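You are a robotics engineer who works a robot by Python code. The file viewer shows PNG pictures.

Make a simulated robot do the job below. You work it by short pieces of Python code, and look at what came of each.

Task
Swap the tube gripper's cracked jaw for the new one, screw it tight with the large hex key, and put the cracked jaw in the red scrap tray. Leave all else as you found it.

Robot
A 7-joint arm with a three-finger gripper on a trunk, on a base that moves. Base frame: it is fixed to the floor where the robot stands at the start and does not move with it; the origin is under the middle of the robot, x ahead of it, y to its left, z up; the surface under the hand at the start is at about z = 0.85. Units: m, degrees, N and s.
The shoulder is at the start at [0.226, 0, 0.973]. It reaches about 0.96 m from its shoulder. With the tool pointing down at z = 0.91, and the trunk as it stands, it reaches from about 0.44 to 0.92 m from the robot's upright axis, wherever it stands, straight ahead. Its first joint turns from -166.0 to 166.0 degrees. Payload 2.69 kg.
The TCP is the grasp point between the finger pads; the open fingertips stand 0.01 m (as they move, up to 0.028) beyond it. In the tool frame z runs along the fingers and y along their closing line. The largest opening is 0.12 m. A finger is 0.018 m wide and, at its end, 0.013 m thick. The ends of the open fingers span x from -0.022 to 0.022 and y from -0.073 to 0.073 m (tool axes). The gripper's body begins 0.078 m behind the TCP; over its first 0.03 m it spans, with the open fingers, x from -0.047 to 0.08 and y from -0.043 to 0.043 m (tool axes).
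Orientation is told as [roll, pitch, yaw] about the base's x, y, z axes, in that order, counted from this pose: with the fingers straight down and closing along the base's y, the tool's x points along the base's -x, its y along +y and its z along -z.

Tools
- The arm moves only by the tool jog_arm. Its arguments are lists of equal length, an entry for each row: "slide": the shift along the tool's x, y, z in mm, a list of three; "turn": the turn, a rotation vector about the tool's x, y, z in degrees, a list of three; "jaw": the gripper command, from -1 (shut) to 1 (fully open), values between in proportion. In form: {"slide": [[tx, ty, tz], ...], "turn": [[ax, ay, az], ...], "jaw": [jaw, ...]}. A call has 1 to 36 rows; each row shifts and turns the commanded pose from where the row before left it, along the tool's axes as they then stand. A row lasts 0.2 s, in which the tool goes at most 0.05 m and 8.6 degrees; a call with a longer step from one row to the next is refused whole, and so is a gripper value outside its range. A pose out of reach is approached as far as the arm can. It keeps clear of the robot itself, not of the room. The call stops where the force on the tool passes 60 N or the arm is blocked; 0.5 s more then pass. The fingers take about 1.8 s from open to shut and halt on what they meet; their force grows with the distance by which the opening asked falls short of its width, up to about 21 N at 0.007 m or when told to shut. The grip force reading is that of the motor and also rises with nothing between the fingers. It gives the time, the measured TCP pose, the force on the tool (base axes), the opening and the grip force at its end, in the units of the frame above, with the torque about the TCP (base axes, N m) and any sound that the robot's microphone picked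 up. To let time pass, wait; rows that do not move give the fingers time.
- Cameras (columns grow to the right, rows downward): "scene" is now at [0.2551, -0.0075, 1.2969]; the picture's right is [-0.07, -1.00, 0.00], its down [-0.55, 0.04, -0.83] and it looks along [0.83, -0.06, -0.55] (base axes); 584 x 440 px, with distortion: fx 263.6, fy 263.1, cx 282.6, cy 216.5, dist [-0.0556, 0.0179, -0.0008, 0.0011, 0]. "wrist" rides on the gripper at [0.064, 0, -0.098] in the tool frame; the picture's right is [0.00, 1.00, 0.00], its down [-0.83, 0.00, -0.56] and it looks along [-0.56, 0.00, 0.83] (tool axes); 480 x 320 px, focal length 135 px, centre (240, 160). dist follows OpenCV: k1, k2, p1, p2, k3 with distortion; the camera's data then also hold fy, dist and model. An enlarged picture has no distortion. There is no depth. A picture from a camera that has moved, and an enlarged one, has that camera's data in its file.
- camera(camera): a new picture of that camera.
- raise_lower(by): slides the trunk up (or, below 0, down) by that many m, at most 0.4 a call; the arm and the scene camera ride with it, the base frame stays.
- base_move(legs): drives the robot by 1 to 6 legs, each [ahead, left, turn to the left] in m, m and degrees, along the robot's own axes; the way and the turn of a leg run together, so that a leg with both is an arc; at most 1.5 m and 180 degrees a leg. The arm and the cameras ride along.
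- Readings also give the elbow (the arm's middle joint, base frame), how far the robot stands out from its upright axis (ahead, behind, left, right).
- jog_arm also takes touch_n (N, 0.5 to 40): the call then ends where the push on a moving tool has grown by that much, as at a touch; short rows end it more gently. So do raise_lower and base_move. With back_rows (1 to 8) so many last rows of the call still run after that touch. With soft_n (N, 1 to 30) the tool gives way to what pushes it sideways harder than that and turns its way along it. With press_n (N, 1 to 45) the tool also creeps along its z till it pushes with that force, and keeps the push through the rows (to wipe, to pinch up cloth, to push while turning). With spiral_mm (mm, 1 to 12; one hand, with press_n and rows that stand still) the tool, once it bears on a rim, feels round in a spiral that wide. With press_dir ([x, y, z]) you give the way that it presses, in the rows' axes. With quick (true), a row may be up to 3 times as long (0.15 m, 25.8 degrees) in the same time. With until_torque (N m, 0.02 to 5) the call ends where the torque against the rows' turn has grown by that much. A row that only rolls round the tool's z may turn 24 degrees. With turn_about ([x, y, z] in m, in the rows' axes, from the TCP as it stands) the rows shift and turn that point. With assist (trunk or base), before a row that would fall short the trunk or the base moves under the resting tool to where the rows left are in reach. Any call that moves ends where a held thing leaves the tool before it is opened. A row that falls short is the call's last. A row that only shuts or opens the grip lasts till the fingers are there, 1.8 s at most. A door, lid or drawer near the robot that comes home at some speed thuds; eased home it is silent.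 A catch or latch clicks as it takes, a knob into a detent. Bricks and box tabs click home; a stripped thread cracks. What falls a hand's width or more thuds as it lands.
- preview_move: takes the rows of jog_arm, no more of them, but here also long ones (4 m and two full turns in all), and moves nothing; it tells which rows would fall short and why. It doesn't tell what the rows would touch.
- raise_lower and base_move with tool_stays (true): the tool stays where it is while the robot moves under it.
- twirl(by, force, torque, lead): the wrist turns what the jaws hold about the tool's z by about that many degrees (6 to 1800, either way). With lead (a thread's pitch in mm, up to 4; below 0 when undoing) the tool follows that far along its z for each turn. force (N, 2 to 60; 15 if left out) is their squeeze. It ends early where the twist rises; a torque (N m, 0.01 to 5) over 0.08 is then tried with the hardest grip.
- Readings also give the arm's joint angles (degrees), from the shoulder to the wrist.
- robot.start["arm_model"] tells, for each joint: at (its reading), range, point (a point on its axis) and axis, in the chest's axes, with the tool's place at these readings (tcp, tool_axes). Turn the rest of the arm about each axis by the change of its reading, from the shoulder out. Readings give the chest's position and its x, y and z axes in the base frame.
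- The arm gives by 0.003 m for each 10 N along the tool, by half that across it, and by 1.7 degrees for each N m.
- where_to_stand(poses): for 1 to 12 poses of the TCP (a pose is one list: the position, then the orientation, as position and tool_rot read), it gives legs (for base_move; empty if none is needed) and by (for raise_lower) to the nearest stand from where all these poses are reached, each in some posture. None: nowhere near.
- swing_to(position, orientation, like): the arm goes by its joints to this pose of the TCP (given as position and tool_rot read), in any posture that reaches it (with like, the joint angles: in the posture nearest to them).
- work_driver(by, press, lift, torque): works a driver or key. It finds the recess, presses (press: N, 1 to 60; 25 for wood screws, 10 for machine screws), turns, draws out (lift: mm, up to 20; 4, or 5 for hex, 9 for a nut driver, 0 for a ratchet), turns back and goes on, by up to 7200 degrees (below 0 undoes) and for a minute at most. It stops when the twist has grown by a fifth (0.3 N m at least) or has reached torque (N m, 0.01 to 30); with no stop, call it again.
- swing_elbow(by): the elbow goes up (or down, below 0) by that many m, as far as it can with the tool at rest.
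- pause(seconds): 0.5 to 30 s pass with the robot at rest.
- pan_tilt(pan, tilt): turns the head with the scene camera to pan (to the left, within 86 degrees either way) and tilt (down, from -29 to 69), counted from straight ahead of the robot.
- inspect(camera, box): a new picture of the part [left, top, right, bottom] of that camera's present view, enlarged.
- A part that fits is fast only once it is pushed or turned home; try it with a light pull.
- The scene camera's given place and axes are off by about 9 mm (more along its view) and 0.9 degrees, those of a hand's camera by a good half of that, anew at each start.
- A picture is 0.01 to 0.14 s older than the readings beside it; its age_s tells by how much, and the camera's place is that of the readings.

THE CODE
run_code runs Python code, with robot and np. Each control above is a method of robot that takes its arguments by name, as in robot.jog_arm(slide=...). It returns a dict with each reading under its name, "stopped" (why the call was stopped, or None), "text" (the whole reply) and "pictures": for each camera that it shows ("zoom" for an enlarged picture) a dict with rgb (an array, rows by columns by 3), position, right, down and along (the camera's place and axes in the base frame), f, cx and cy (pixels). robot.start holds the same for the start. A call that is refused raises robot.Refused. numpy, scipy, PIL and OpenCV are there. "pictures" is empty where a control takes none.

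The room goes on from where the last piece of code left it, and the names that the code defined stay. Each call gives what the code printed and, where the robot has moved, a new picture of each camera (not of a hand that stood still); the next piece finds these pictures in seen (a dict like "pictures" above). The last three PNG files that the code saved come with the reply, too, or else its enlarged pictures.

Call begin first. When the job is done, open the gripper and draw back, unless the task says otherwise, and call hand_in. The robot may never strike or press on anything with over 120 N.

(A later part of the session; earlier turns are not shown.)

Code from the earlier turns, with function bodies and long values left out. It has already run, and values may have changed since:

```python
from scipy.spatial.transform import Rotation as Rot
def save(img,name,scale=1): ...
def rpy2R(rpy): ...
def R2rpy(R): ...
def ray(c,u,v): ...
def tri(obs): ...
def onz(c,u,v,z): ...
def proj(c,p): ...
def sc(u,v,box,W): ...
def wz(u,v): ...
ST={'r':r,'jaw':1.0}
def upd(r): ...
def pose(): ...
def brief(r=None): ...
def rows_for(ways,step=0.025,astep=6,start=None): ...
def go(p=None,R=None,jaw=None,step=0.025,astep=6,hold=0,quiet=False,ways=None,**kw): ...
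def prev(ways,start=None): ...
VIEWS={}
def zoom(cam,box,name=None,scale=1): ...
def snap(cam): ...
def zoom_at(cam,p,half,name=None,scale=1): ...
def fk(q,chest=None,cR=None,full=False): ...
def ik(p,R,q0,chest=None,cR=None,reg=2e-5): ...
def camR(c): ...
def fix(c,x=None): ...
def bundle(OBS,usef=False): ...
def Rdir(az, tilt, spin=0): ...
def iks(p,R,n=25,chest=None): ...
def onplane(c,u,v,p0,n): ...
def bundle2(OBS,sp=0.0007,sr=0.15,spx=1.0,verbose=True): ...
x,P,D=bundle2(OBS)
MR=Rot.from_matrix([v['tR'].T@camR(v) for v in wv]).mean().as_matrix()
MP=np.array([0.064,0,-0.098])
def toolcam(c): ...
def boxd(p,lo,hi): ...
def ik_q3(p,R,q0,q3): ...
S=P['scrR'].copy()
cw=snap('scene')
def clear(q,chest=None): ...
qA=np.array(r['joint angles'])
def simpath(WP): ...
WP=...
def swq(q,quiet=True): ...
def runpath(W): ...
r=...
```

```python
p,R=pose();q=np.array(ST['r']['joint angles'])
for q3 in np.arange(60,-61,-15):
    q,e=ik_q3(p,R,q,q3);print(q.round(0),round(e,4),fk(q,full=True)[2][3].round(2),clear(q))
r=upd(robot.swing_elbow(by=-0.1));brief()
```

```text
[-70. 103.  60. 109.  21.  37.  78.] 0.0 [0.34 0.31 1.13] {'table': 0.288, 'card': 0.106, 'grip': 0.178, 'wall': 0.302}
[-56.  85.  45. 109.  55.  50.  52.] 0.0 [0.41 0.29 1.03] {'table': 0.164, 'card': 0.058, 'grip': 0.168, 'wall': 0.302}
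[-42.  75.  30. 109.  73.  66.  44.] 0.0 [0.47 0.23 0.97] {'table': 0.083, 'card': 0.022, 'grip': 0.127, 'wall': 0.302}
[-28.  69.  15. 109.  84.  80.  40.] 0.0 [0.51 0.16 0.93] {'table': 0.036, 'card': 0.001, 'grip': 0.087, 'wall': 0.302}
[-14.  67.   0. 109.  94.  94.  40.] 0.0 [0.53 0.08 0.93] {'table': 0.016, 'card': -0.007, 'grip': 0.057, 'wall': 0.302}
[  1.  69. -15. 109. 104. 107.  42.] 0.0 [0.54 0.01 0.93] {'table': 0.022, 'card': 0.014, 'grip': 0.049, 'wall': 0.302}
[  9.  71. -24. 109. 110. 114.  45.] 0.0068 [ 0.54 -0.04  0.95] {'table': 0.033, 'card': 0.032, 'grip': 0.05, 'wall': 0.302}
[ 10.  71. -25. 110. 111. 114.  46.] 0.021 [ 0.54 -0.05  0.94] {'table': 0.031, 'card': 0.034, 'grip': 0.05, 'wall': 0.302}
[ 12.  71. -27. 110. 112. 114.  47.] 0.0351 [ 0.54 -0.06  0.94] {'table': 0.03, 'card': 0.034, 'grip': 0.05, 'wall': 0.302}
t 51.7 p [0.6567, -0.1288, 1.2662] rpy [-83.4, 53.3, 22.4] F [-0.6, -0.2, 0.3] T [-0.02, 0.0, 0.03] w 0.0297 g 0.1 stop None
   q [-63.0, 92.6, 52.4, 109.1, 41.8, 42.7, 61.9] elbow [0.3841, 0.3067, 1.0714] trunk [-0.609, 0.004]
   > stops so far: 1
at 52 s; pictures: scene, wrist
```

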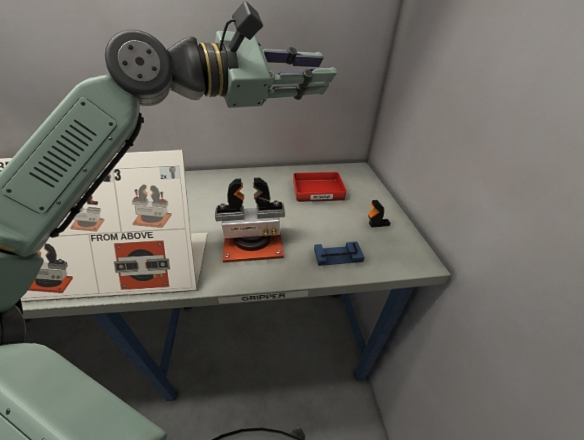

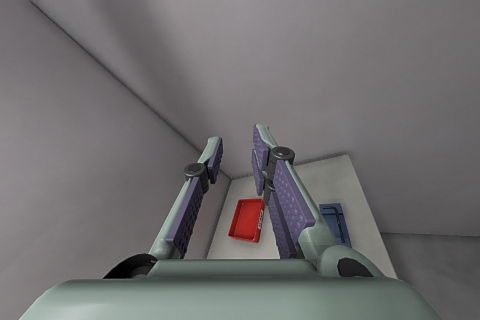

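```python
qA=np.array(ST['r']['joint angles'])
W=[qA,(qA+WP[2])/2,WP[2],(WP[2]+WP[3])/2,WP[3]]
runpath(W)
```

```text
want [-63.  87.  48. 111.  41.  38.  56.] got [-71.9, 98.5, 57.8, 111.9, 12.4, 31.1, 79.3] None [-0.609, 0.004]
t 53.0 p [0.6401, -0.1105, 1.3013] rpy [-102.2, 58.8, 6.6] F [0.7, 0.3, -0.3] T [-0.02, -0.03, 0.0] w 0.0297 g 0.0 stop None
   q [-71.9, 98.5, 57.8, 111.9, 12.4, 31.1, 79.3] elbow [0.3326, 0.3296, 1.1068] trunk [-0.609, 0.004]
   > stops so far: 1
at 53 s; pictures: scene, wrist
```

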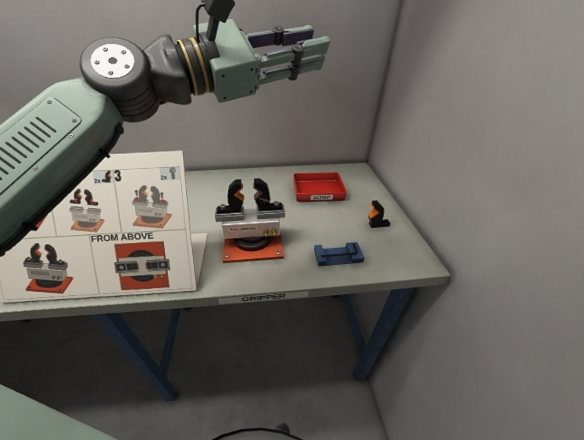

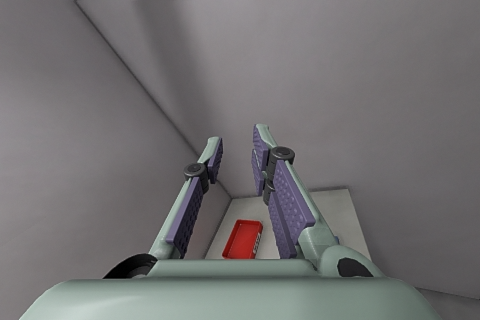

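```python
for q in (np.array([68,89,-48,105,-52,45,-55.]),np.array([70,108,-62,95,-63,70,-70.])):
    try:
        r=swq(q); brief(); break
    except robot.Refused as e: print(e)
```

```text
it found no way there; nothing moved
it found no way there; nothing moved
at 53 s; pictures: scene, wrist
```

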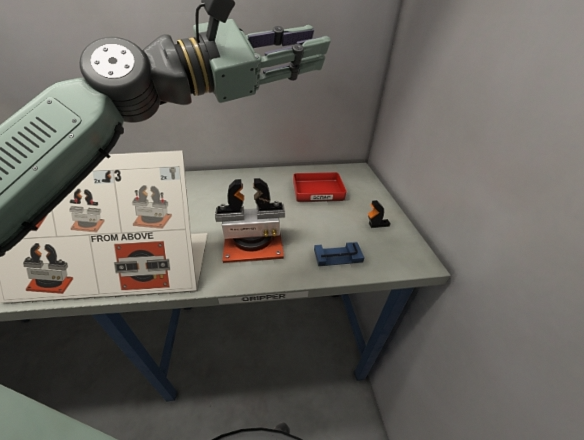

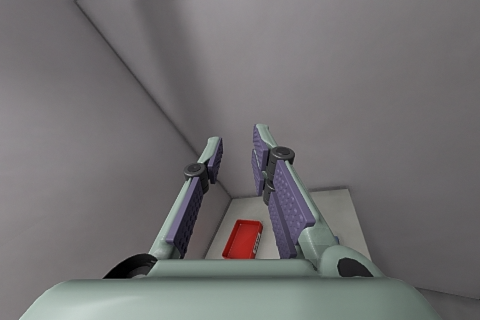

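```python
def follow(W,n=3,minclear=0.02):
    for a,b in zip(W,W[1:]):
        for t in np.arange(1,n+1)/n:
            q=a+(b-a)*t; p,R,pts,_=fk(q,full=True)
            r=go(p,R,quiet=True,astep=5)
            if r['stopped']: return False
            dz=pts[3][2]-r['elbow'][2]
            if abs(dz)>0.012:
                r=upd(robot.swing_elbow(by=float(dz)))
            qq=np.array(r['joint angles']);cl=clear(qq)
            print(q.round(0),qq.round(0),r['elbow'],round(dz,3),min(cl.values()),r['stopped'])
            if r['stopped'] or min(cl.values())<minclear or np.linalg.norm(pts[3]-r['elbow'])>0.08: brief(); return False
    return True
qA=np.array(ST['r']['joint angles'])
follow([qA,WP[2],WP[3]])
```

```text
[-69.  89.  50. 114.  22.  29.  66.] [-68.  88.  50. 114.  23.  30.  65.] [0.3494, 0.3257, 1.0487] -0.026 0.093 None
[-65.  80.  43. 116.  31.  27.  53.] [-67.  81.  44. 116.  26.  26.  58.] [0.3563, 0.3172, 1.0053] -0.016 0.087 None
[-62.  70.  35. 118.  40.  25.  40.] [-63.  71.  36. 118.  37.  24.  42.] [0.365, 0.3031, 0.947] -0.024 0.078 None
[-58.  57.  28. 125.  32.  23.  30.] [-60.  58.  31. 125.  26.  22.  35.] [0.37, 0.2722, 0.8769] -0.009 0.07 None
[-54.  45.  22. 131.  23.  22.  20.] [-59.  46.  26. 132.  15.  21.  27.] [0.3497, 0.2313, 0.8082] -0.005 0.074 None
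[-50.  32.  15. 138.  15.  20.  10.] [-56.  33.  21. 138.   4.  20.  21.] [0.3307, 0.1748, 0.7515] -0.002 0.091 None
at 64 s; pictures: scene, wrist
```

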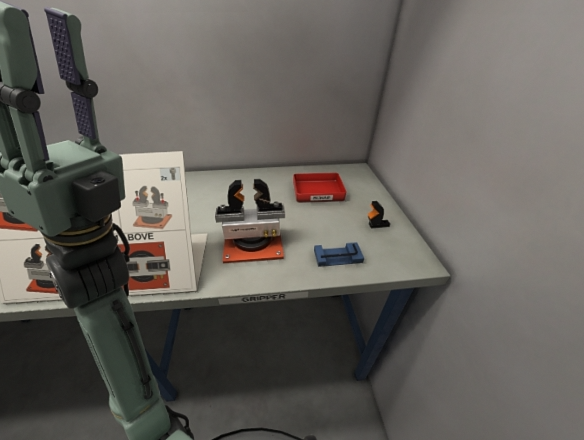

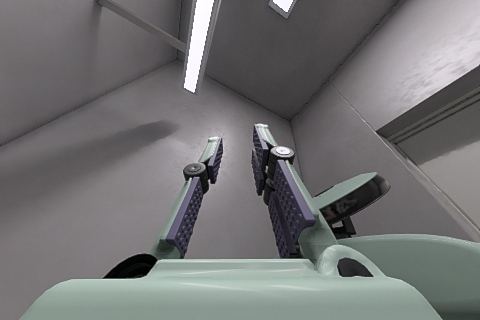

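```python
qA=np.array(ST['r']['joint angles'])
follow([qA,WP[4],WP[5]],n=4)
```

```text
[-42.  31.  16. 139.   3.  20.  15.] [-45.  31.  19. 139.  -2.  20.  21.] [0.357, 0.1419, 0.7455] -0.001 0.07 None
[-28.  29.  11. 140.   2.  20.  10.] [-35.  30.  18. 140.  -9.  20.  20.] [0.3683, 0.1063, 0.7395] -0.001 0.057 None
[-14.  27.   5. 140.   1.  20.   5.] [-25.  28.  17. 140. -15.  20.  20.] [0.378, 0.0743, 0.7345] -0.003 0.066 None
[  0.  25.   0. 141.   0.  20.   0.] [-16.  26.  17. 141. -21.  22.  20.] [0.3788, 0.0436, 0.728] -0.003 0.075 None
[ 12.  27.  -4. 140.  -4.  20.  -2.] [ -8.  28.  18. 140. -30.  23.  22.] [0.3876, 0.0164, 0.7359] -0.005 0.073 None
[ 25.  28.  -8. 140.  -8.  20.  -5.] [  2.  29.  17. 140. -37.  24.  22.] [0.3979, -0.0196, 0.7388] -0.002 0.073 None
[ 38.  30. -11. 139. -11.  20.  -8.] [ 11.  31.  17. 139. -44.  26.  23.] [0.4009, -0.0498, 0.7427] 0.0 0.08 None
t 72.4 p [0.4627, -0.0931, 1.318] rpy [-173.5, 10.7, 135.0] F [-0.2, -0.9, 0.4] T [0.0, -0.02, 0.03] w 0.0297 g 0.0 stop None
   q [11.1, 30.7, 16.7, 138.9, -44.0, 26.4, 22.7] elbow [0.4009, -0.0498, 0.7427] trunk [-0.615, -0.002]
   > joints allow a turn about the tool's z of: [250.0, -220.0]
   > stops so far: 1
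at 72 s; pictures: scene, wrist
```

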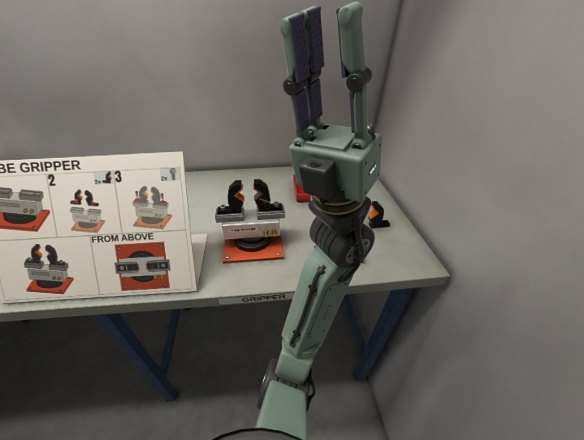

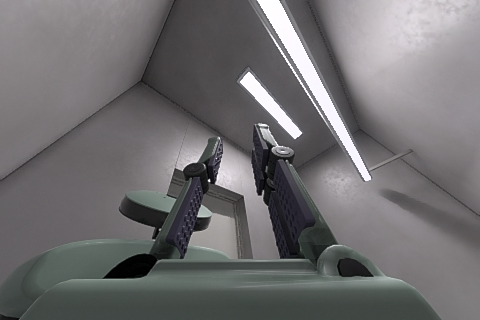

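```python
r=upd(robot.swing_elbow(by=-0.02));print(r['joint angles'],r['elbow'])
try:
    r=swq(WP[5]); brief()
except robot.Refused as e: print(e)
```

```text
[11.0, 30.7, 16.8, 138.9, -43.9, 26.4, 22.7] [0.4009, -0.0498, 0.7427]
want [ 50.  32. -15. 138. -15.  20. -10.] got [105.5, 96.0, -80.3, 137.9, -91.1, -79.0, 87.2] None [-0.615, -0.002]
t 77.4 p [0.4556, -0.1246, 1.3223] rpy [-171.5, 12.7, 120.0] F [0.3, -0.5, 0.3] T [0.0, 0.02, -0.01] w 0.0297 g 0.1 stop None
   q [105.5, 96.0, -80.3, 137.9, -91.1, -79.0, 87.2] elbow [0.1328, -0.3527, 1.0775] trunk [-0.615, -0.002]
   > stops so far: 1
at 77 s; pictures: scene, wrist
```

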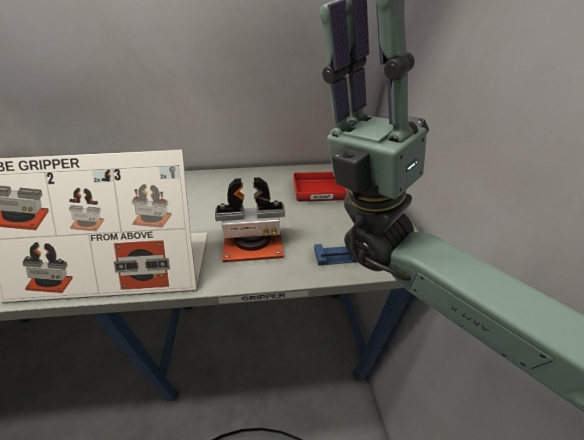

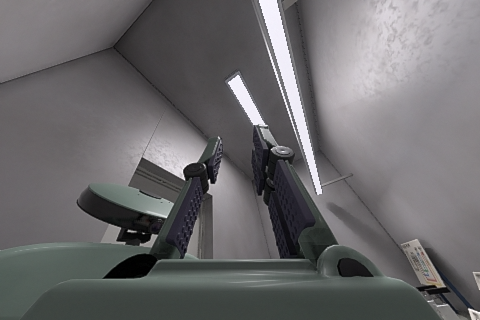

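```python
qA=np.array(ST['r']['joint angles'])
W=[qA,np.array([88,105,-72,112,-75,25,40.]),np.array([72,118,-70,92,-62,85,-30.])]
simpath(W)
for q in W[1:]:
    try:
        r=swq(q)
    except robot.Refused as e: print(e);break
brief()
```

```text
[106.  96. -80. 138. -91. -79.  87.] [ 0.46 -0.13  1.32] [0.02 0.26 0.97] [ 0.13 -0.35  1.08] wall 0.051
[ 97. 100. -76. 125. -83. -27.  64.] [ 0.68 -0.09  1.27] [0.69 0.49 0.52] [ 0.19 -0.35  1.11] wall 0.051
[ 88. 105. -72. 112. -75.  25.  40.] [ 0.77 -0.11  1.16] [ 0.87  0.42 -0.25] [ 0.24 -0.34  1.14] wall 0.061
[ 80. 112. -71. 102. -68.  55.   5.] [ 0.76 -0.11  1.11] [ 0.68  0.3  -0.67] [ 0.28 -0.32  1.18] grip 0.036
[ 72. 118. -70.  92. -62.  85. -30.] [ 0.71 -0.11  1.11] [ 0.34  0.15 -0.93] [ 0.32 -0.29  1.21] grip 0.035
[ 72. 118. -70.  92. -62.  85. -30.] [ 0.71 -0.11  1.11] [ 0.34  0.15 -0.93] [ 0.32 -0.29  1.21] grip 0.035
want [ 88. 105. -72. 112. -75.  25.  40.] got [88.1, 105.5, -72.1, 111.8, -74.0, 24.8, 39.2] None [-0.61, 0.003]
want [ 72. 118. -70.  92. -62.  85. -30.] got [71.2, 115.8, -68.1, 92.2, -64.7, 87.1, -28.8] None [-0.61, 0.003]
t 82.4 p [0.7121, -0.1121, 1.1118] rpy [13.2, 17.3, -118.8] F [0.0, -0.7, -0.2] T [-0.02, 0.0, -0.01] w 0.0297 g 0.1 stop None
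   q [71.2, 115.8, -68.1, 92.2, -64.7, 87.1, -28.8] elbow [0.3245, -0.2928, 1.1999] trunk [-0.61, 0.003]
   > stops so far: 1
at 82 s; pictures: scene, wrist
```

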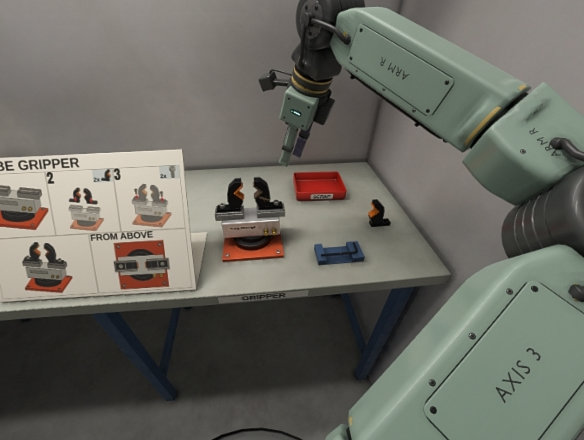

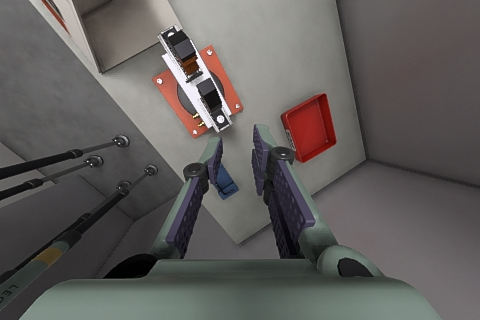

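```python
def Ryaw(a): return rpy2R([0,0,a])
go([0.73,-0.15,1.08],Ryaw(-93),jaw=-0.3,quiet=True)
go([0.727,-0.150,1.01],Ryaw(-93),hold=2)
c=zoom_at('wrist',S,40,'t1',2)
go([0.727,-0.165,1.07],Ryaw(-93),hold=2,quiet=True)
c=zoom_at('wrist',[0.73,-0.05,0.97],75,'t2',2)
go([0.70,-0.10,1.09],Ryaw(-30),hold=2,quiet=True)
c=zoom_at('wrist',[0.73,-0.02,0.97],75,'t3',2)
```

```text
t 85.1 p [0.7254, -0.15, 1.0085] rpy [0.4, 0.2, -93.2] F [0.1, 0.6, 0.1] T [0.0, 0.0, 0.0] w 0.042 g 0.1 stop None
   q [59.3, 108.9, -79.7, 81.8, -72.5, 102.0, -60.6] elbow [0.3962, -0.2711, 1.157] trunk [-0.61, 0.003]
   > mean force: [-0.16, -0.14, -0.51]
   > joints allow a turn about the tool's z of: [240.0, -110.0]
   > stops so far: 1
at 89 s; pictures: scene, wrist, t1.png, t2.png, t3.png
```

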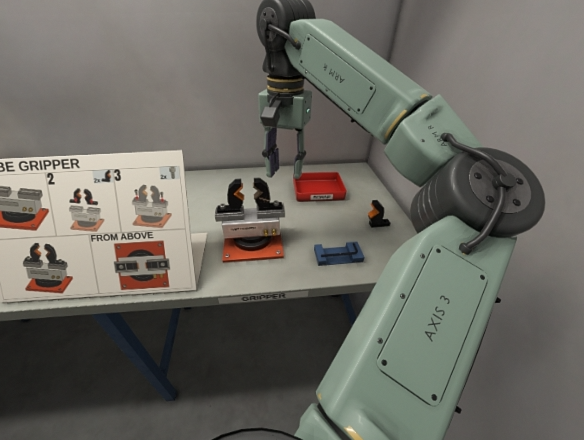

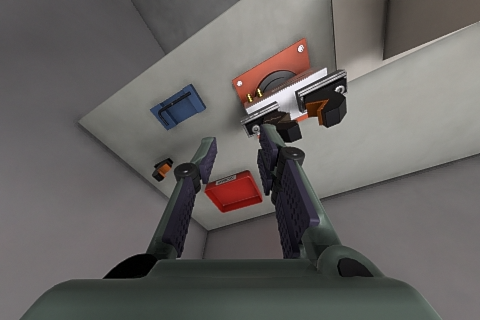

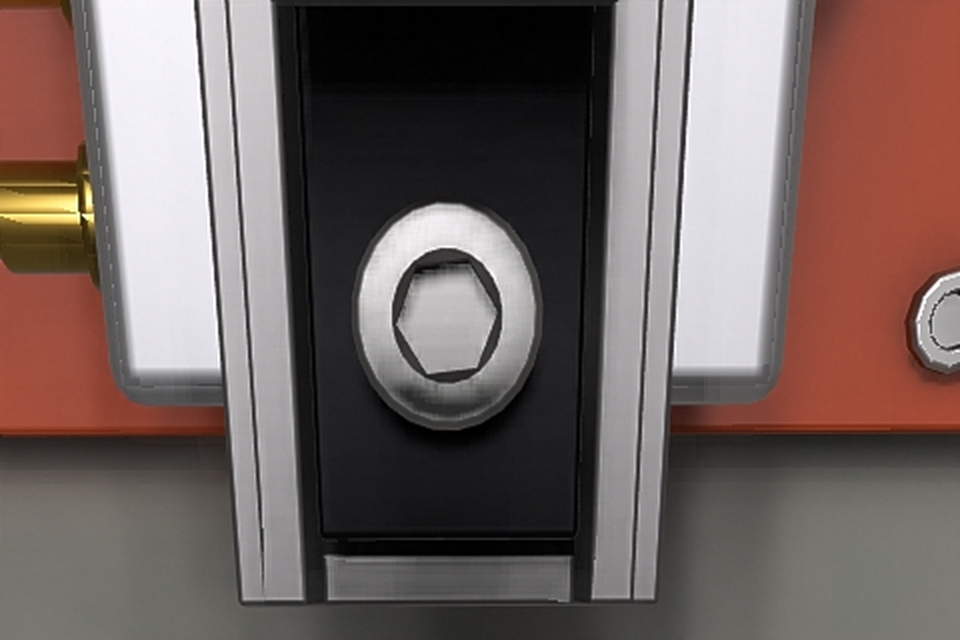

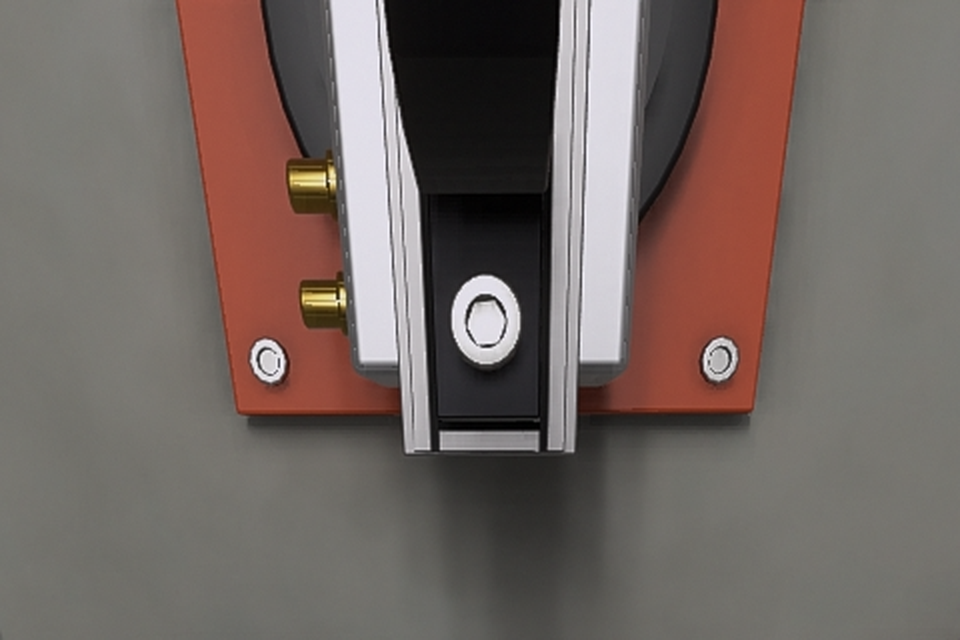

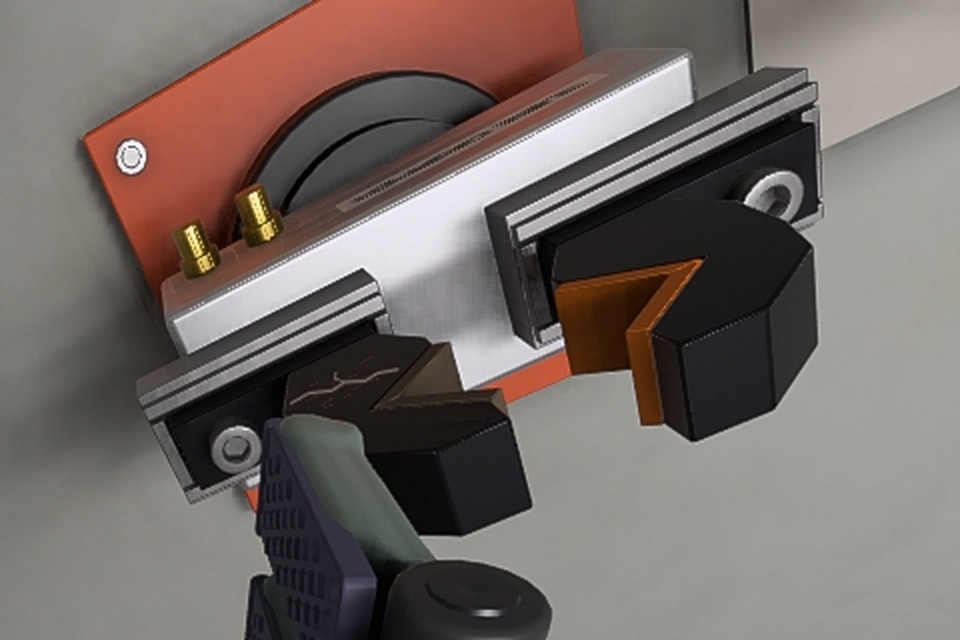

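```python
O2={'t1':dict(scrR=(447,316)),'t2':dict(scrR=(486,320),bFR=(268,360),bBR=(719,360)),'t3':dict(scrR=(233,449),scrL=(773,197),bFR=(131,157),Rif=(510,419),Rof=(436,450),Rib=(532,509),Rob=(462,535),Lif=(680,345),Lof=(768,308),Lib=(694,441),Lob=(775,409))}
for k,o in O2.items():
    c=fix(VIEWS[k]); print(k,np.mean([onz(c,uv[0]/2,uv[1]/2,P[n][2])-P[n] for n,uv in o.items()],0)*1000, onz(c,o['scrR'][0]/2,o['scrR'][1]/2,P['scrR'][2]))
c=fix(VIEWS['t1'])
def hexang(c,pts,z):
    V=np.array([onz(c,u/2,v/2,z) for u,v in pts]); m=V.mean(0); d=V-m
    a=np.degrees(np.angle(np.sum(np.exp(6j*np.arctan2(d[:,1],d[:,0])))))/6
    return m,a,np.linalg.norm(d,axis=1)*1000
print(hexang(c,[(396,323),(417,268),(471,262),(498,311),(477,366),(425,374)],0.972))
for uv in [(352,316),(542,316),(319,535),(576,535),(326,557),(572,557),(305,557),(590,557)]: print(uv,onz(c,uv[0]/2,uv[1]/2,0.965 if uv[1]==535 else (0.972 if uv[1]==316 else 0.960)))
def tcp_from_cam(c):
    R=camR(c)@MR.T; return c['position']-R@MP,R2rpy(R)
for k in ('t1','t2','t3'): print(tcp_from_cam(VIEWS[k]),VIEWS[k]['tp'],R2rpy(VIEWS[k]['tR']))
```

```text
t1 [-0.0938  0.3827  0.    ] [ 0.7307 -0.0827  0.9726]
t2 [ 0.3598 -0.8033  0.    ] [ 0.7314 -0.0835  0.9726]
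t3 [-0.0795  0.0179  0.    ] [ 0.7302 -0.0837  0.9726]
(array([ 0.7307, -0.0828,  0.972 ]), np.float64(2.217529584688402), array([3.539 , 3.4291, 3.4913, 3.494 , 3.4222, 3.576 ]))
(352, 316) [ 0.7242 -0.0824  0.972 ]
(542, 316) [ 0.7372 -0.083   0.972 ]
(319, 535) [ 0.7201 -0.0959  0.965 ]
(576, 535) [ 0.7398 -0.0969  0.965 ]
(326, 557) [ 0.7201 -0.0979  0.96  ]
(572, 557) [ 0.7398 -0.0989  0.96  ]
(305, 557) [ 0.7184 -0.0978  0.96  ]
(590, 557) [ 0.7413 -0.099   0.96  ]
(array([ 0.7258, -0.1496,  1.0102]), array([  0.2815,   0.1036, -93.3348])) [ 0.7254 -0.15    1.0085] [  0.4   0.2 -93.2]
(array([ 0.7291, -0.1659,  1.0717]), array([ -0.1856,   0.1233, -93.2502])) [ 0.7282 -0.1654  1.0713] [ -0.2   0.1 -93.3]
(array([ 0.7004, -0.0994,  1.0897]), array([ -0.279 ,  -0.1944, -29.6593])) [ 0.7003 -0.0983  1.089 ] [ -0.2  -0.2 -29.6]
at 89 s; pictures: none, as the robot has not moved
```

```python
S=np.array([0.7307,-0.0831,0.9725]); SL=np.array([0.7370,0.0453,0.9725])
TH=12
kdir=P['ktip']-P['six'];kdir[2]=0;kdir/=np.linalg.norm(kdir);KAZ=np.degrees(np.arctan2(kdir[1],kdir[0]));print(KAZ)
KTIP=np.r_[P['ktip'][:2],0.872]
Rk=Rdir(KAZ,TH); pk=KTIP-kdir*0.045-Rk[:,2]*0.018; print(pk)
Rl=Rdir(92.2,90-TH,180)
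q=np.array(ST['r']['joint angles'])
for q3 in (-45,-60,-75):
    q,e=ik_q3(S+[0,0,0.045]-Rl[:,2]*0.018,Rl,np.array([61,70,-50,80,-44,95,120.]),q3);print(q.round(0),e,fk(q,full=True)[2][3].round(2),clear(q))
go([0.64,-0.2,1.06],Ryaw(-92),jaw=-0.55,quiet=True)
go(pk+[0,0,0.04],Rk,hold=2)
c=zoom_at('wrist',KTIP-kdir*0.045,75,'k4',2)
c=zoom_at('scene',KTIP-kdir*0.045+[0,0,0.02],48,'k5',1.5)
c=fix(VIEWS['k4']);print([proj(c,P[n])*2 for n in ('six','ktip','kshort','B1','B2')])
```

```text
87.70102776983204
[ 0.63   -0.225   0.8896]
[ 54.  69. -45.  67. -49. 104. 116.] 2.7250556930394796e-12 [ 0.42 -0.26  0.93] {'table': 0.073, 'card': 0.171, 'grip': -0.03, 'wall': 0.084}
[ 60.  75. -60.  67. -37.  98. 109.] 2.6102678193832335e-11 [ 0.4  -0.29  0.96] {'table': 0.1, 'card': 0.171, 'grip': -0.03, 'wall': 0.084}
[ 63.  84. -75.  67. -23.  93. 101.] 4.923612609739742e-13 [ 0.39 -0.31  1.01] {'table': 0.131, 'card': 0.171, 'grip': -0.03, 'wall': 0.084}
t 93.4 p [0.6294, -0.2239, 0.9292] rpy [-0.3, 12.1, -92.1] F [-1.0, -0.1, -1.0] T [0.02, 0.0, 0.01] w 0.0268 g 0.1 stop None
   q [81.1, 97.4, -77.9, 97.0, -69.5, 97.1, -68.6] elbow [0.2849, -0.3439, 1.087] trunk [-0.61, 0.003]
   > mean force: [-0.09, -0.06, -0.32]
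   > joints allow a turn about the tool's z of: [130.0, -100.0]
   > stops so far: 1
[array([466.4363, 337.747 ]), array([468.5538,  66.7257]), array([615.9618, 545.5365]), array([698.2377, 137.8216]), array([396.6274, 134.2323])]
at 93 s; pictures: scene, wrist, k4.png, k5.png
```

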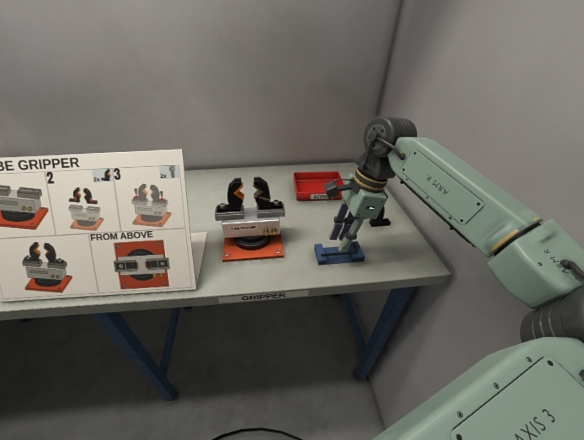

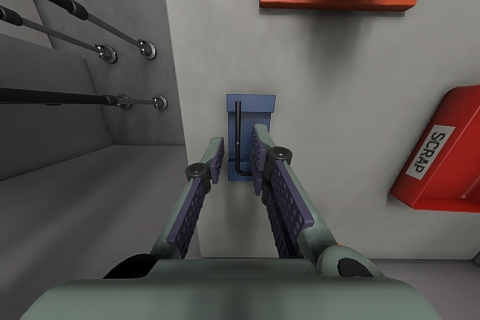

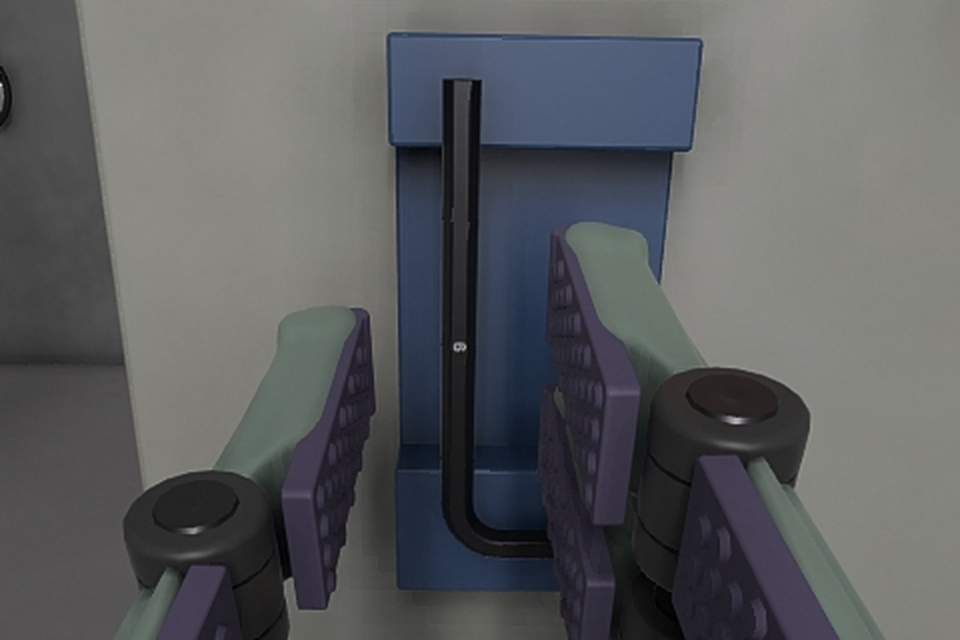

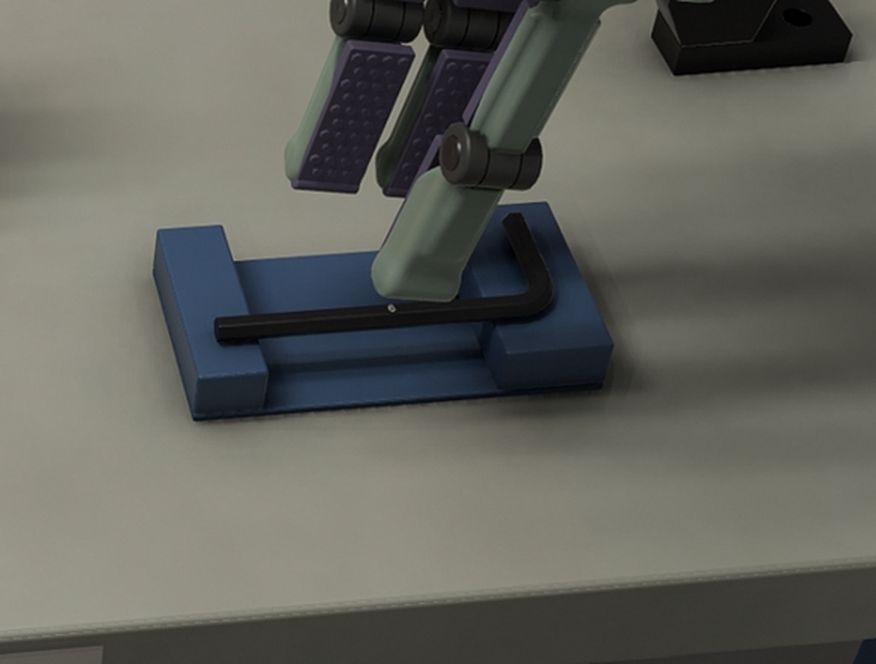

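```python
def rel(dp=(0,0,0),rv=(0,0,0),about=None,n=None,step=0.01,astep=5,jaw=None,hold=0,quiet=False,**kw):
    # shift dp (base axes, m), turn rv (base axes, deg) about a point given in tool axes
    if jaw is not None: ST['jaw']=jaw
    p,R=pose(); dp=np.array(dp,float); rv=np.array(rv,float)
    n=n or max(1,int(np.ceil(np.linalg.norm(dp)/step-1e-9)),int(np.ceil(np.linalg.norm(rv)/astep-1e-9)))
    t=R.T@rv/n; dR=Rot.from_rotvec(t,degrees=True).as_matrix(); S_=[];T_=[]
    for i in range(n): S_.append((R.T@dp/n*1000).tolist());T_.append(t.tolist());R=R@dR
    S_+=[[0,0,0]]*hold;T_+=[[0,0,0]]*hold
    if about is not None: kw['turn_about']=[float(a) for a in about]
    for i in range(0,len(S_),36):
        r=upd(robot.jog_arm(slide=S_[i:i+36],turn=T_[i:i+36],jaw=[ST['jaw']]*len(S_[i:i+36]),**kw))
        if r['stopped']: break
    if not quiet or r['stopped']: brief(r)
    return r
def grip(j,hold=2,quiet=False):
    ST['jaw']=j; r=upd(robot.jog_arm(slide=[[0,0,0]]*hold,turn=[[0,0,0]]*hold,jaw=[j]*hold))
    if not quiet: brief(r)
    return r
def jw(w): return w/0.06-1
r=rel([-0.0003,-0.001,-0.0395],touch_n=5,jaw=jw(0.02))
c=zoom_at('scene',KTIP-kdir*0.045+[0,0,0.01],48,'k5',1.5)
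c=zoom('wrist',[165,70,315,170],'k4',2)
```

```text
t 95.4 p [0.6285, -0.2257, 0.8904] rpy [-0.3, 12.1, -92.1] F [0.2, 0.0, 1.1] T [-0.01, -0.02, -0.01] w 0.0202 g 0.0 stop None
   q [81.8, 94.4, -80.9, 98.7, -72.7, 94.3, -68.9] elbow [0.2798, -0.3508, 1.0631] trunk [-0.61, 0.003]
   > joints allow a turn about the tool's z of: [170.0, -100.0]
   > stops so far: 1
at 95 s; pictures: scene, wrist, k5.png, k4.png
```

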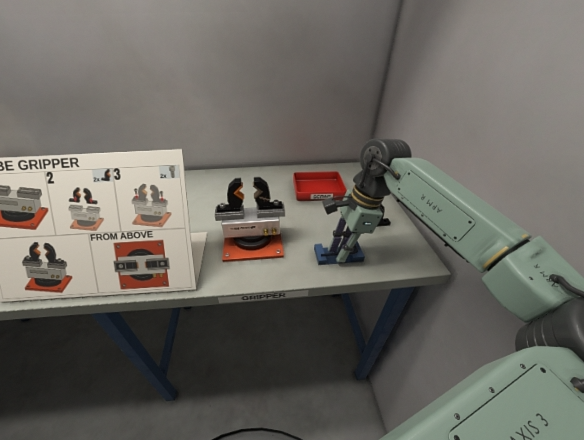

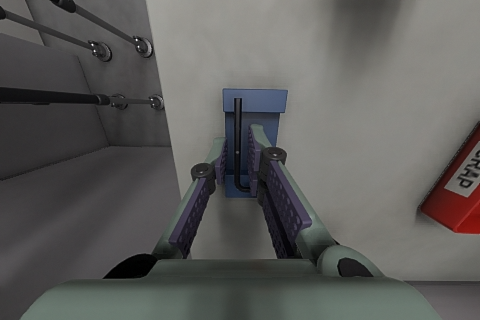

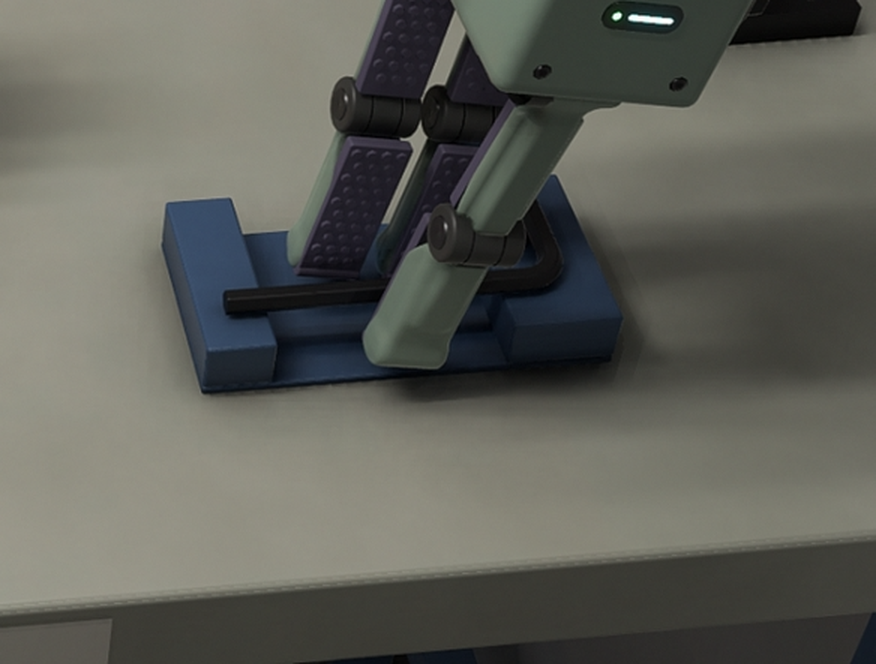

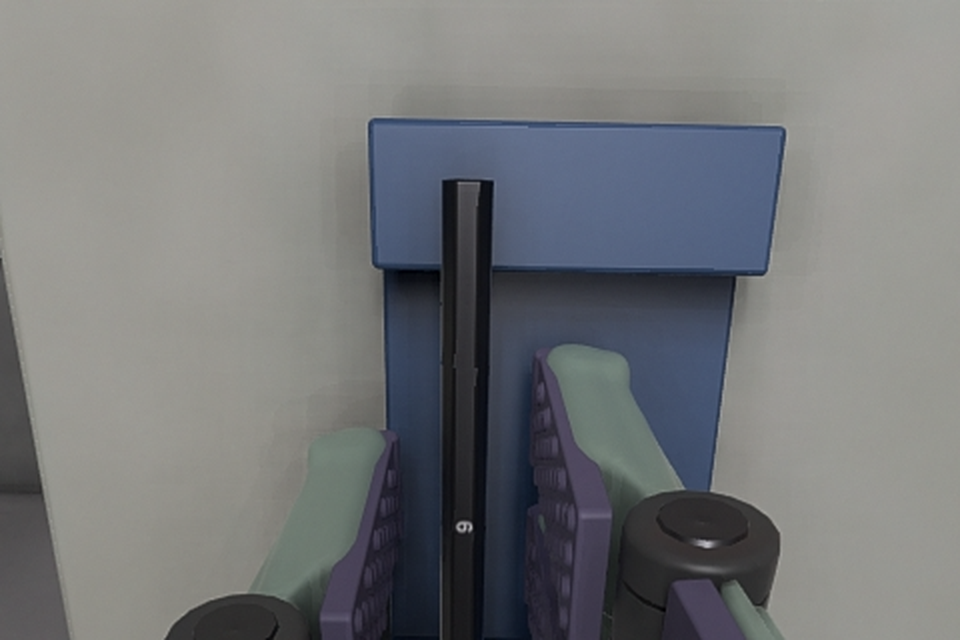

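```python
grip(-1,3)
PICK=(pose(),tcp_from_cam(snap('wrist')),ST['r']['joint angles'])
c=zoom('wrist',[165,70,315,170],'k4',2)
rel([0,0,0.004],hold=1,quiet=True)
rel([0,0,0.04],hold=2)
c=zoom('wrist',[180,75,300,155],'k6',2)
c=zoom_at('scene',pose()[0]+[0,0,-0.02],48,'k5',1.5)
```

```text
t 96.5 p [0.6285, -0.2256, 0.8903] rpy [-0.3, 12.1, -92.1] F [-0.7, -0.1, 0.4] T [0.01, 0.01, -0.03] w 0.0075 g 21.2 stop None
   q [81.8, 94.4, -81.0, 98.7, -72.7, 94.3, -68.9] elbow [0.2798, -0.3508, 1.0631] trunk [-0.61, 0.003]
   > mean force: [-0.15, -0.15, 0.06]
   > joints allow a turn about the tool's z of: [170.0, -100.0]
   > stops so far: 1
t 98.3 p [0.6296, -0.2247, 0.9348] rpy [-0.3, 12.1, -92.1] F [-0.7, -0.4, 0.3] T [0.02, 0.04, -0.01] w 0.0075 g 20.4 stop None
   q [81.1, 97.7, -77.4, 96.6, -69.1, 97.6, -68.7] elbow [0.2864, -0.3472, 1.0889] trunk [-0.61, 0.003]
   > mean force: [-0.12, -0.35, 0.34]
   > joints allow a turn about the tool's z of: [120.0, -100.0]
   > stops so far: 1
at 98 s; pictures: scene, wrist, k4.png, k6.png, k5.png
```

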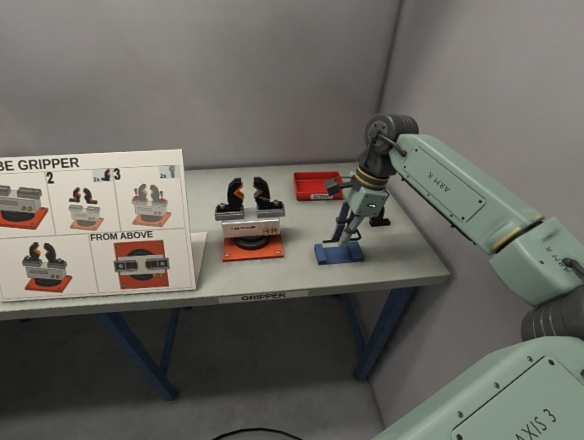

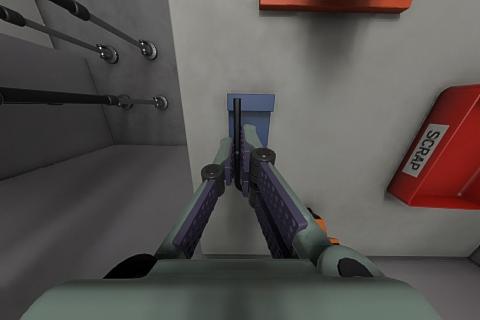

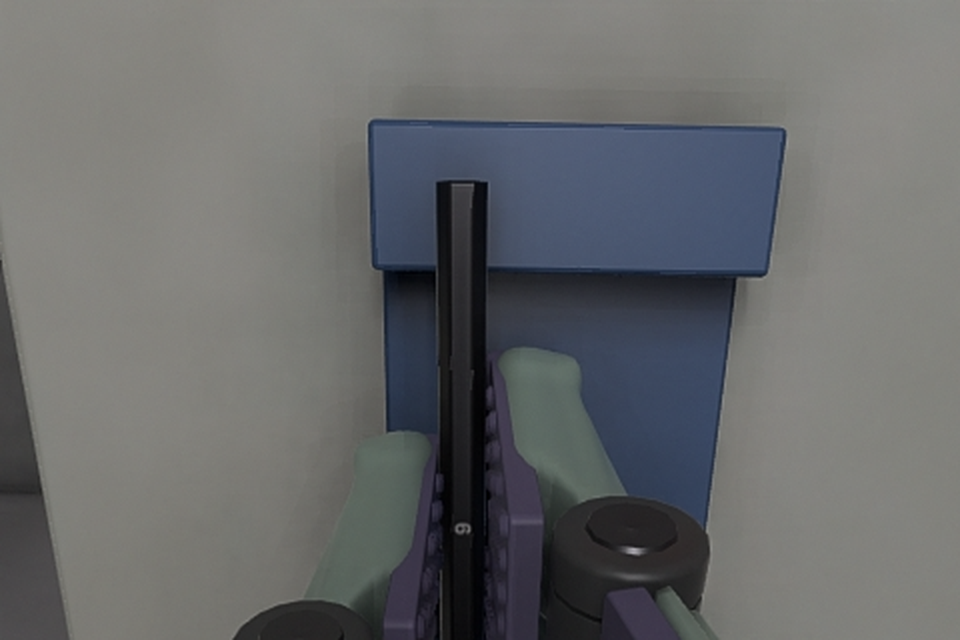

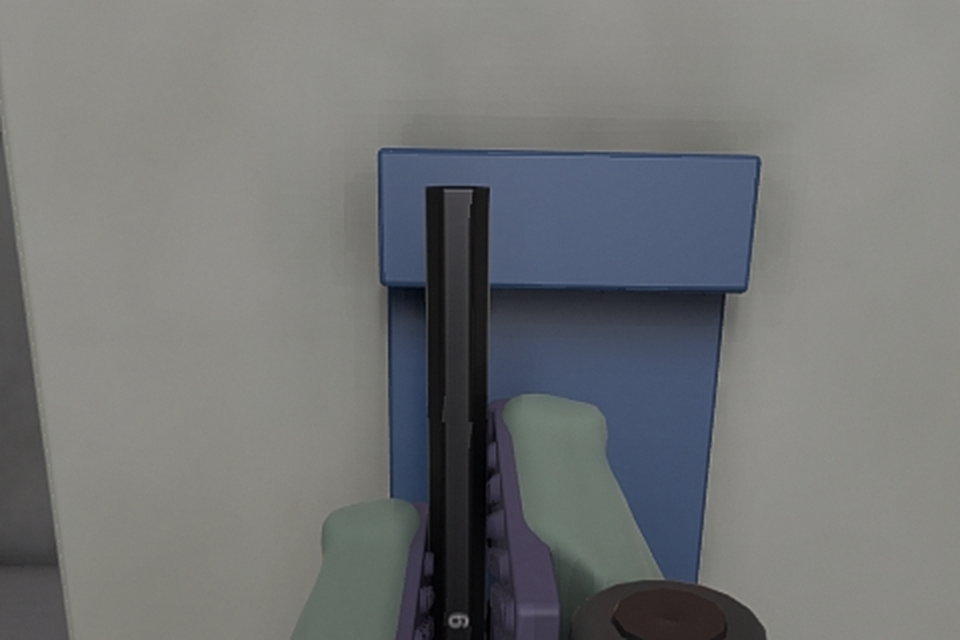

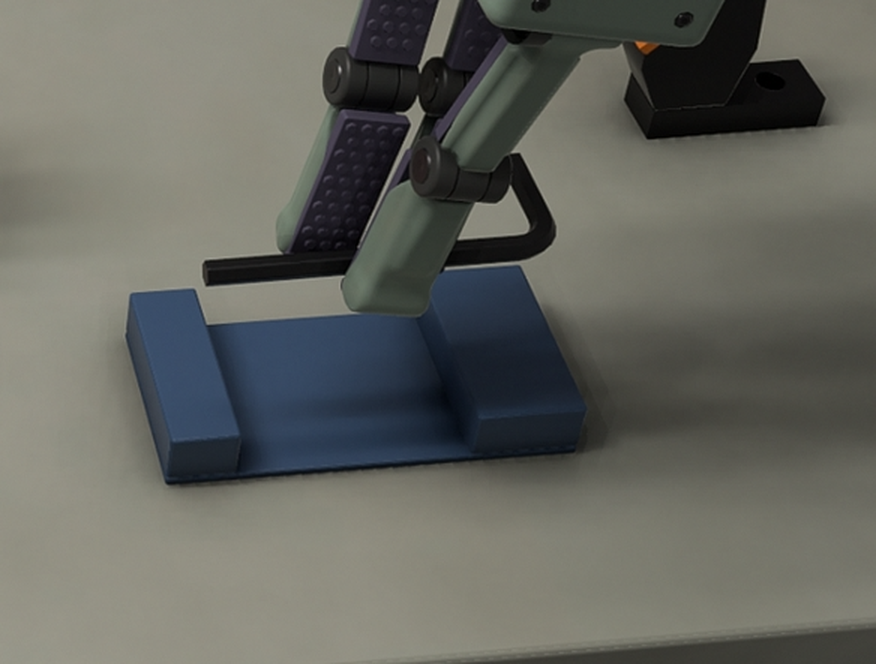

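```python
pp=(PICK[0][0]+PICK[1][0])/2; Rp=PICK[0][1]
c=toolcam(VIEWS['k6'])
Kt=Rp.T@(KTIP-pp); Kd=Rp.T@kdir; print(Kt*1000,Kd, proj(c,Kt-0.003*Rp.T@np.array([0,0,-1]))*2,proj(c,Kt)*2)
Kt[1]=0; Kd[1]=0; Kd/=np.linalg.norm(Kd)
def Rlevel(az):
    # key axis straight down, tool heading az
    t=90-np.degrees(np.arctan2(Kd[2],Kd[0])); return Rdir(az,t,180)
Rl=Rlevel(92.2); print(Rl@Kd)
ways=[([0.68,-0.17,1.06],Rdir(88,45)),([0.68,-0.17,1.06],Rdir(90,55,90)),([0.68,-0.16,1.06],Rdir(92,65,179)),(S+[0,-0.03,0.03]-Rl@Kt,Rl)]
r=prev(ways)
```

```text
[44.5203  1.3166 28.5129] [0.9778 0.0046 0.2096] [469.5561 182.315 ] [469.7238 183.7059]
[ 0. -0. -1.]
every row is in reach
at 98 s; pictures: scene, wrist
```

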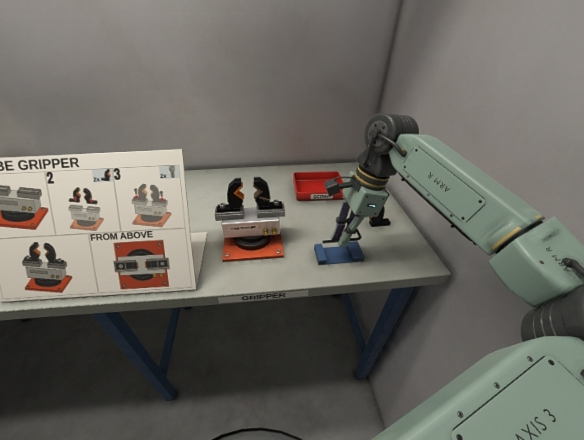

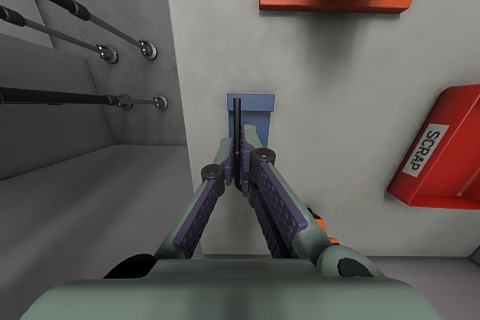

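```python
WAYS_IN=ways
for w in ways:
    r=go(*w,quiet=True); print(r['joint angles'],r['elbow'],r['gripper_width'],clear(np.array(r['joint angles'])))
    if r['stopped']: break
brief()
c=zoom_at('wrist',S+[0,-0.01,0.02],75,'a',2)
c=zoom_at('scene',S+[0,-0.01,0.05],48,'b',1.5)
```

```text
[70.5, 94.6, -66.3, 74.3, -46.1, 102.6, -68.1] [0.3453, -0.3264, 1.0814] 0.0001 {'table': 0.173, 'card': 0.244, 'grip': 0.025, 'wall': 0.079}
t 100.8 p [0.6802, -0.1698, 1.0589] rpy [-0.6, 44.8, -92.9] F [0.3, -0.1, 0.0] T [0.0, -0.02, -0.02] w 0.0001 g 17.4 stop stopped in row 2: the held thing left the tool; the commanded pose is now the measured one
   q [70.5, 94.5, -66.2, 74.3, -46.1, 102.7, -67.7] elbow [0.3446, -0.3272, 1.0784] trunk [-0.615, -0.001]
   > joints allow a turn about the tool's z of: [150.0, -110.0]
   > heard: thud
   > stops so far: 1
   > stopped in row 2: the held thing left the tool; the commanded pose is now the measured one
[70.5, 94.5, -66.2, 74.3, -46.1, 102.7, -67.7] [0.3446, -0.3272, 1.0784] 0.0001 {'table': 0.172, 'card': 0.244, 'grip': 0.025, 'wall': 0.078}
t 100.8 p [0.6802, -0.1698, 1.0589] rpy [-0.6, 44.8, -92.9] F [0.3, -0.1, 0.0] T [0.0, -0.02, -0.02] w 0.0001 g 17.4 stop stopped in row 2: the held thing left the tool; the commanded pose is now the measured one
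   q [70.5, 94.5, -66.2, 74.3, -46.1, 102.7, -67.7] elbow [0.3446, -0.3272, 1.0784] trunk [-0.615, -0.001]
   > joints allow a turn about the tool's z of: [150.0, -110.0]
   > heard: thud
   > stops so far: 1
   > stopped in row 2: the held thing left the tool; the commanded pose is now the measured one
at 102 s; pictures: scene, wrist, a.png, b.png
```

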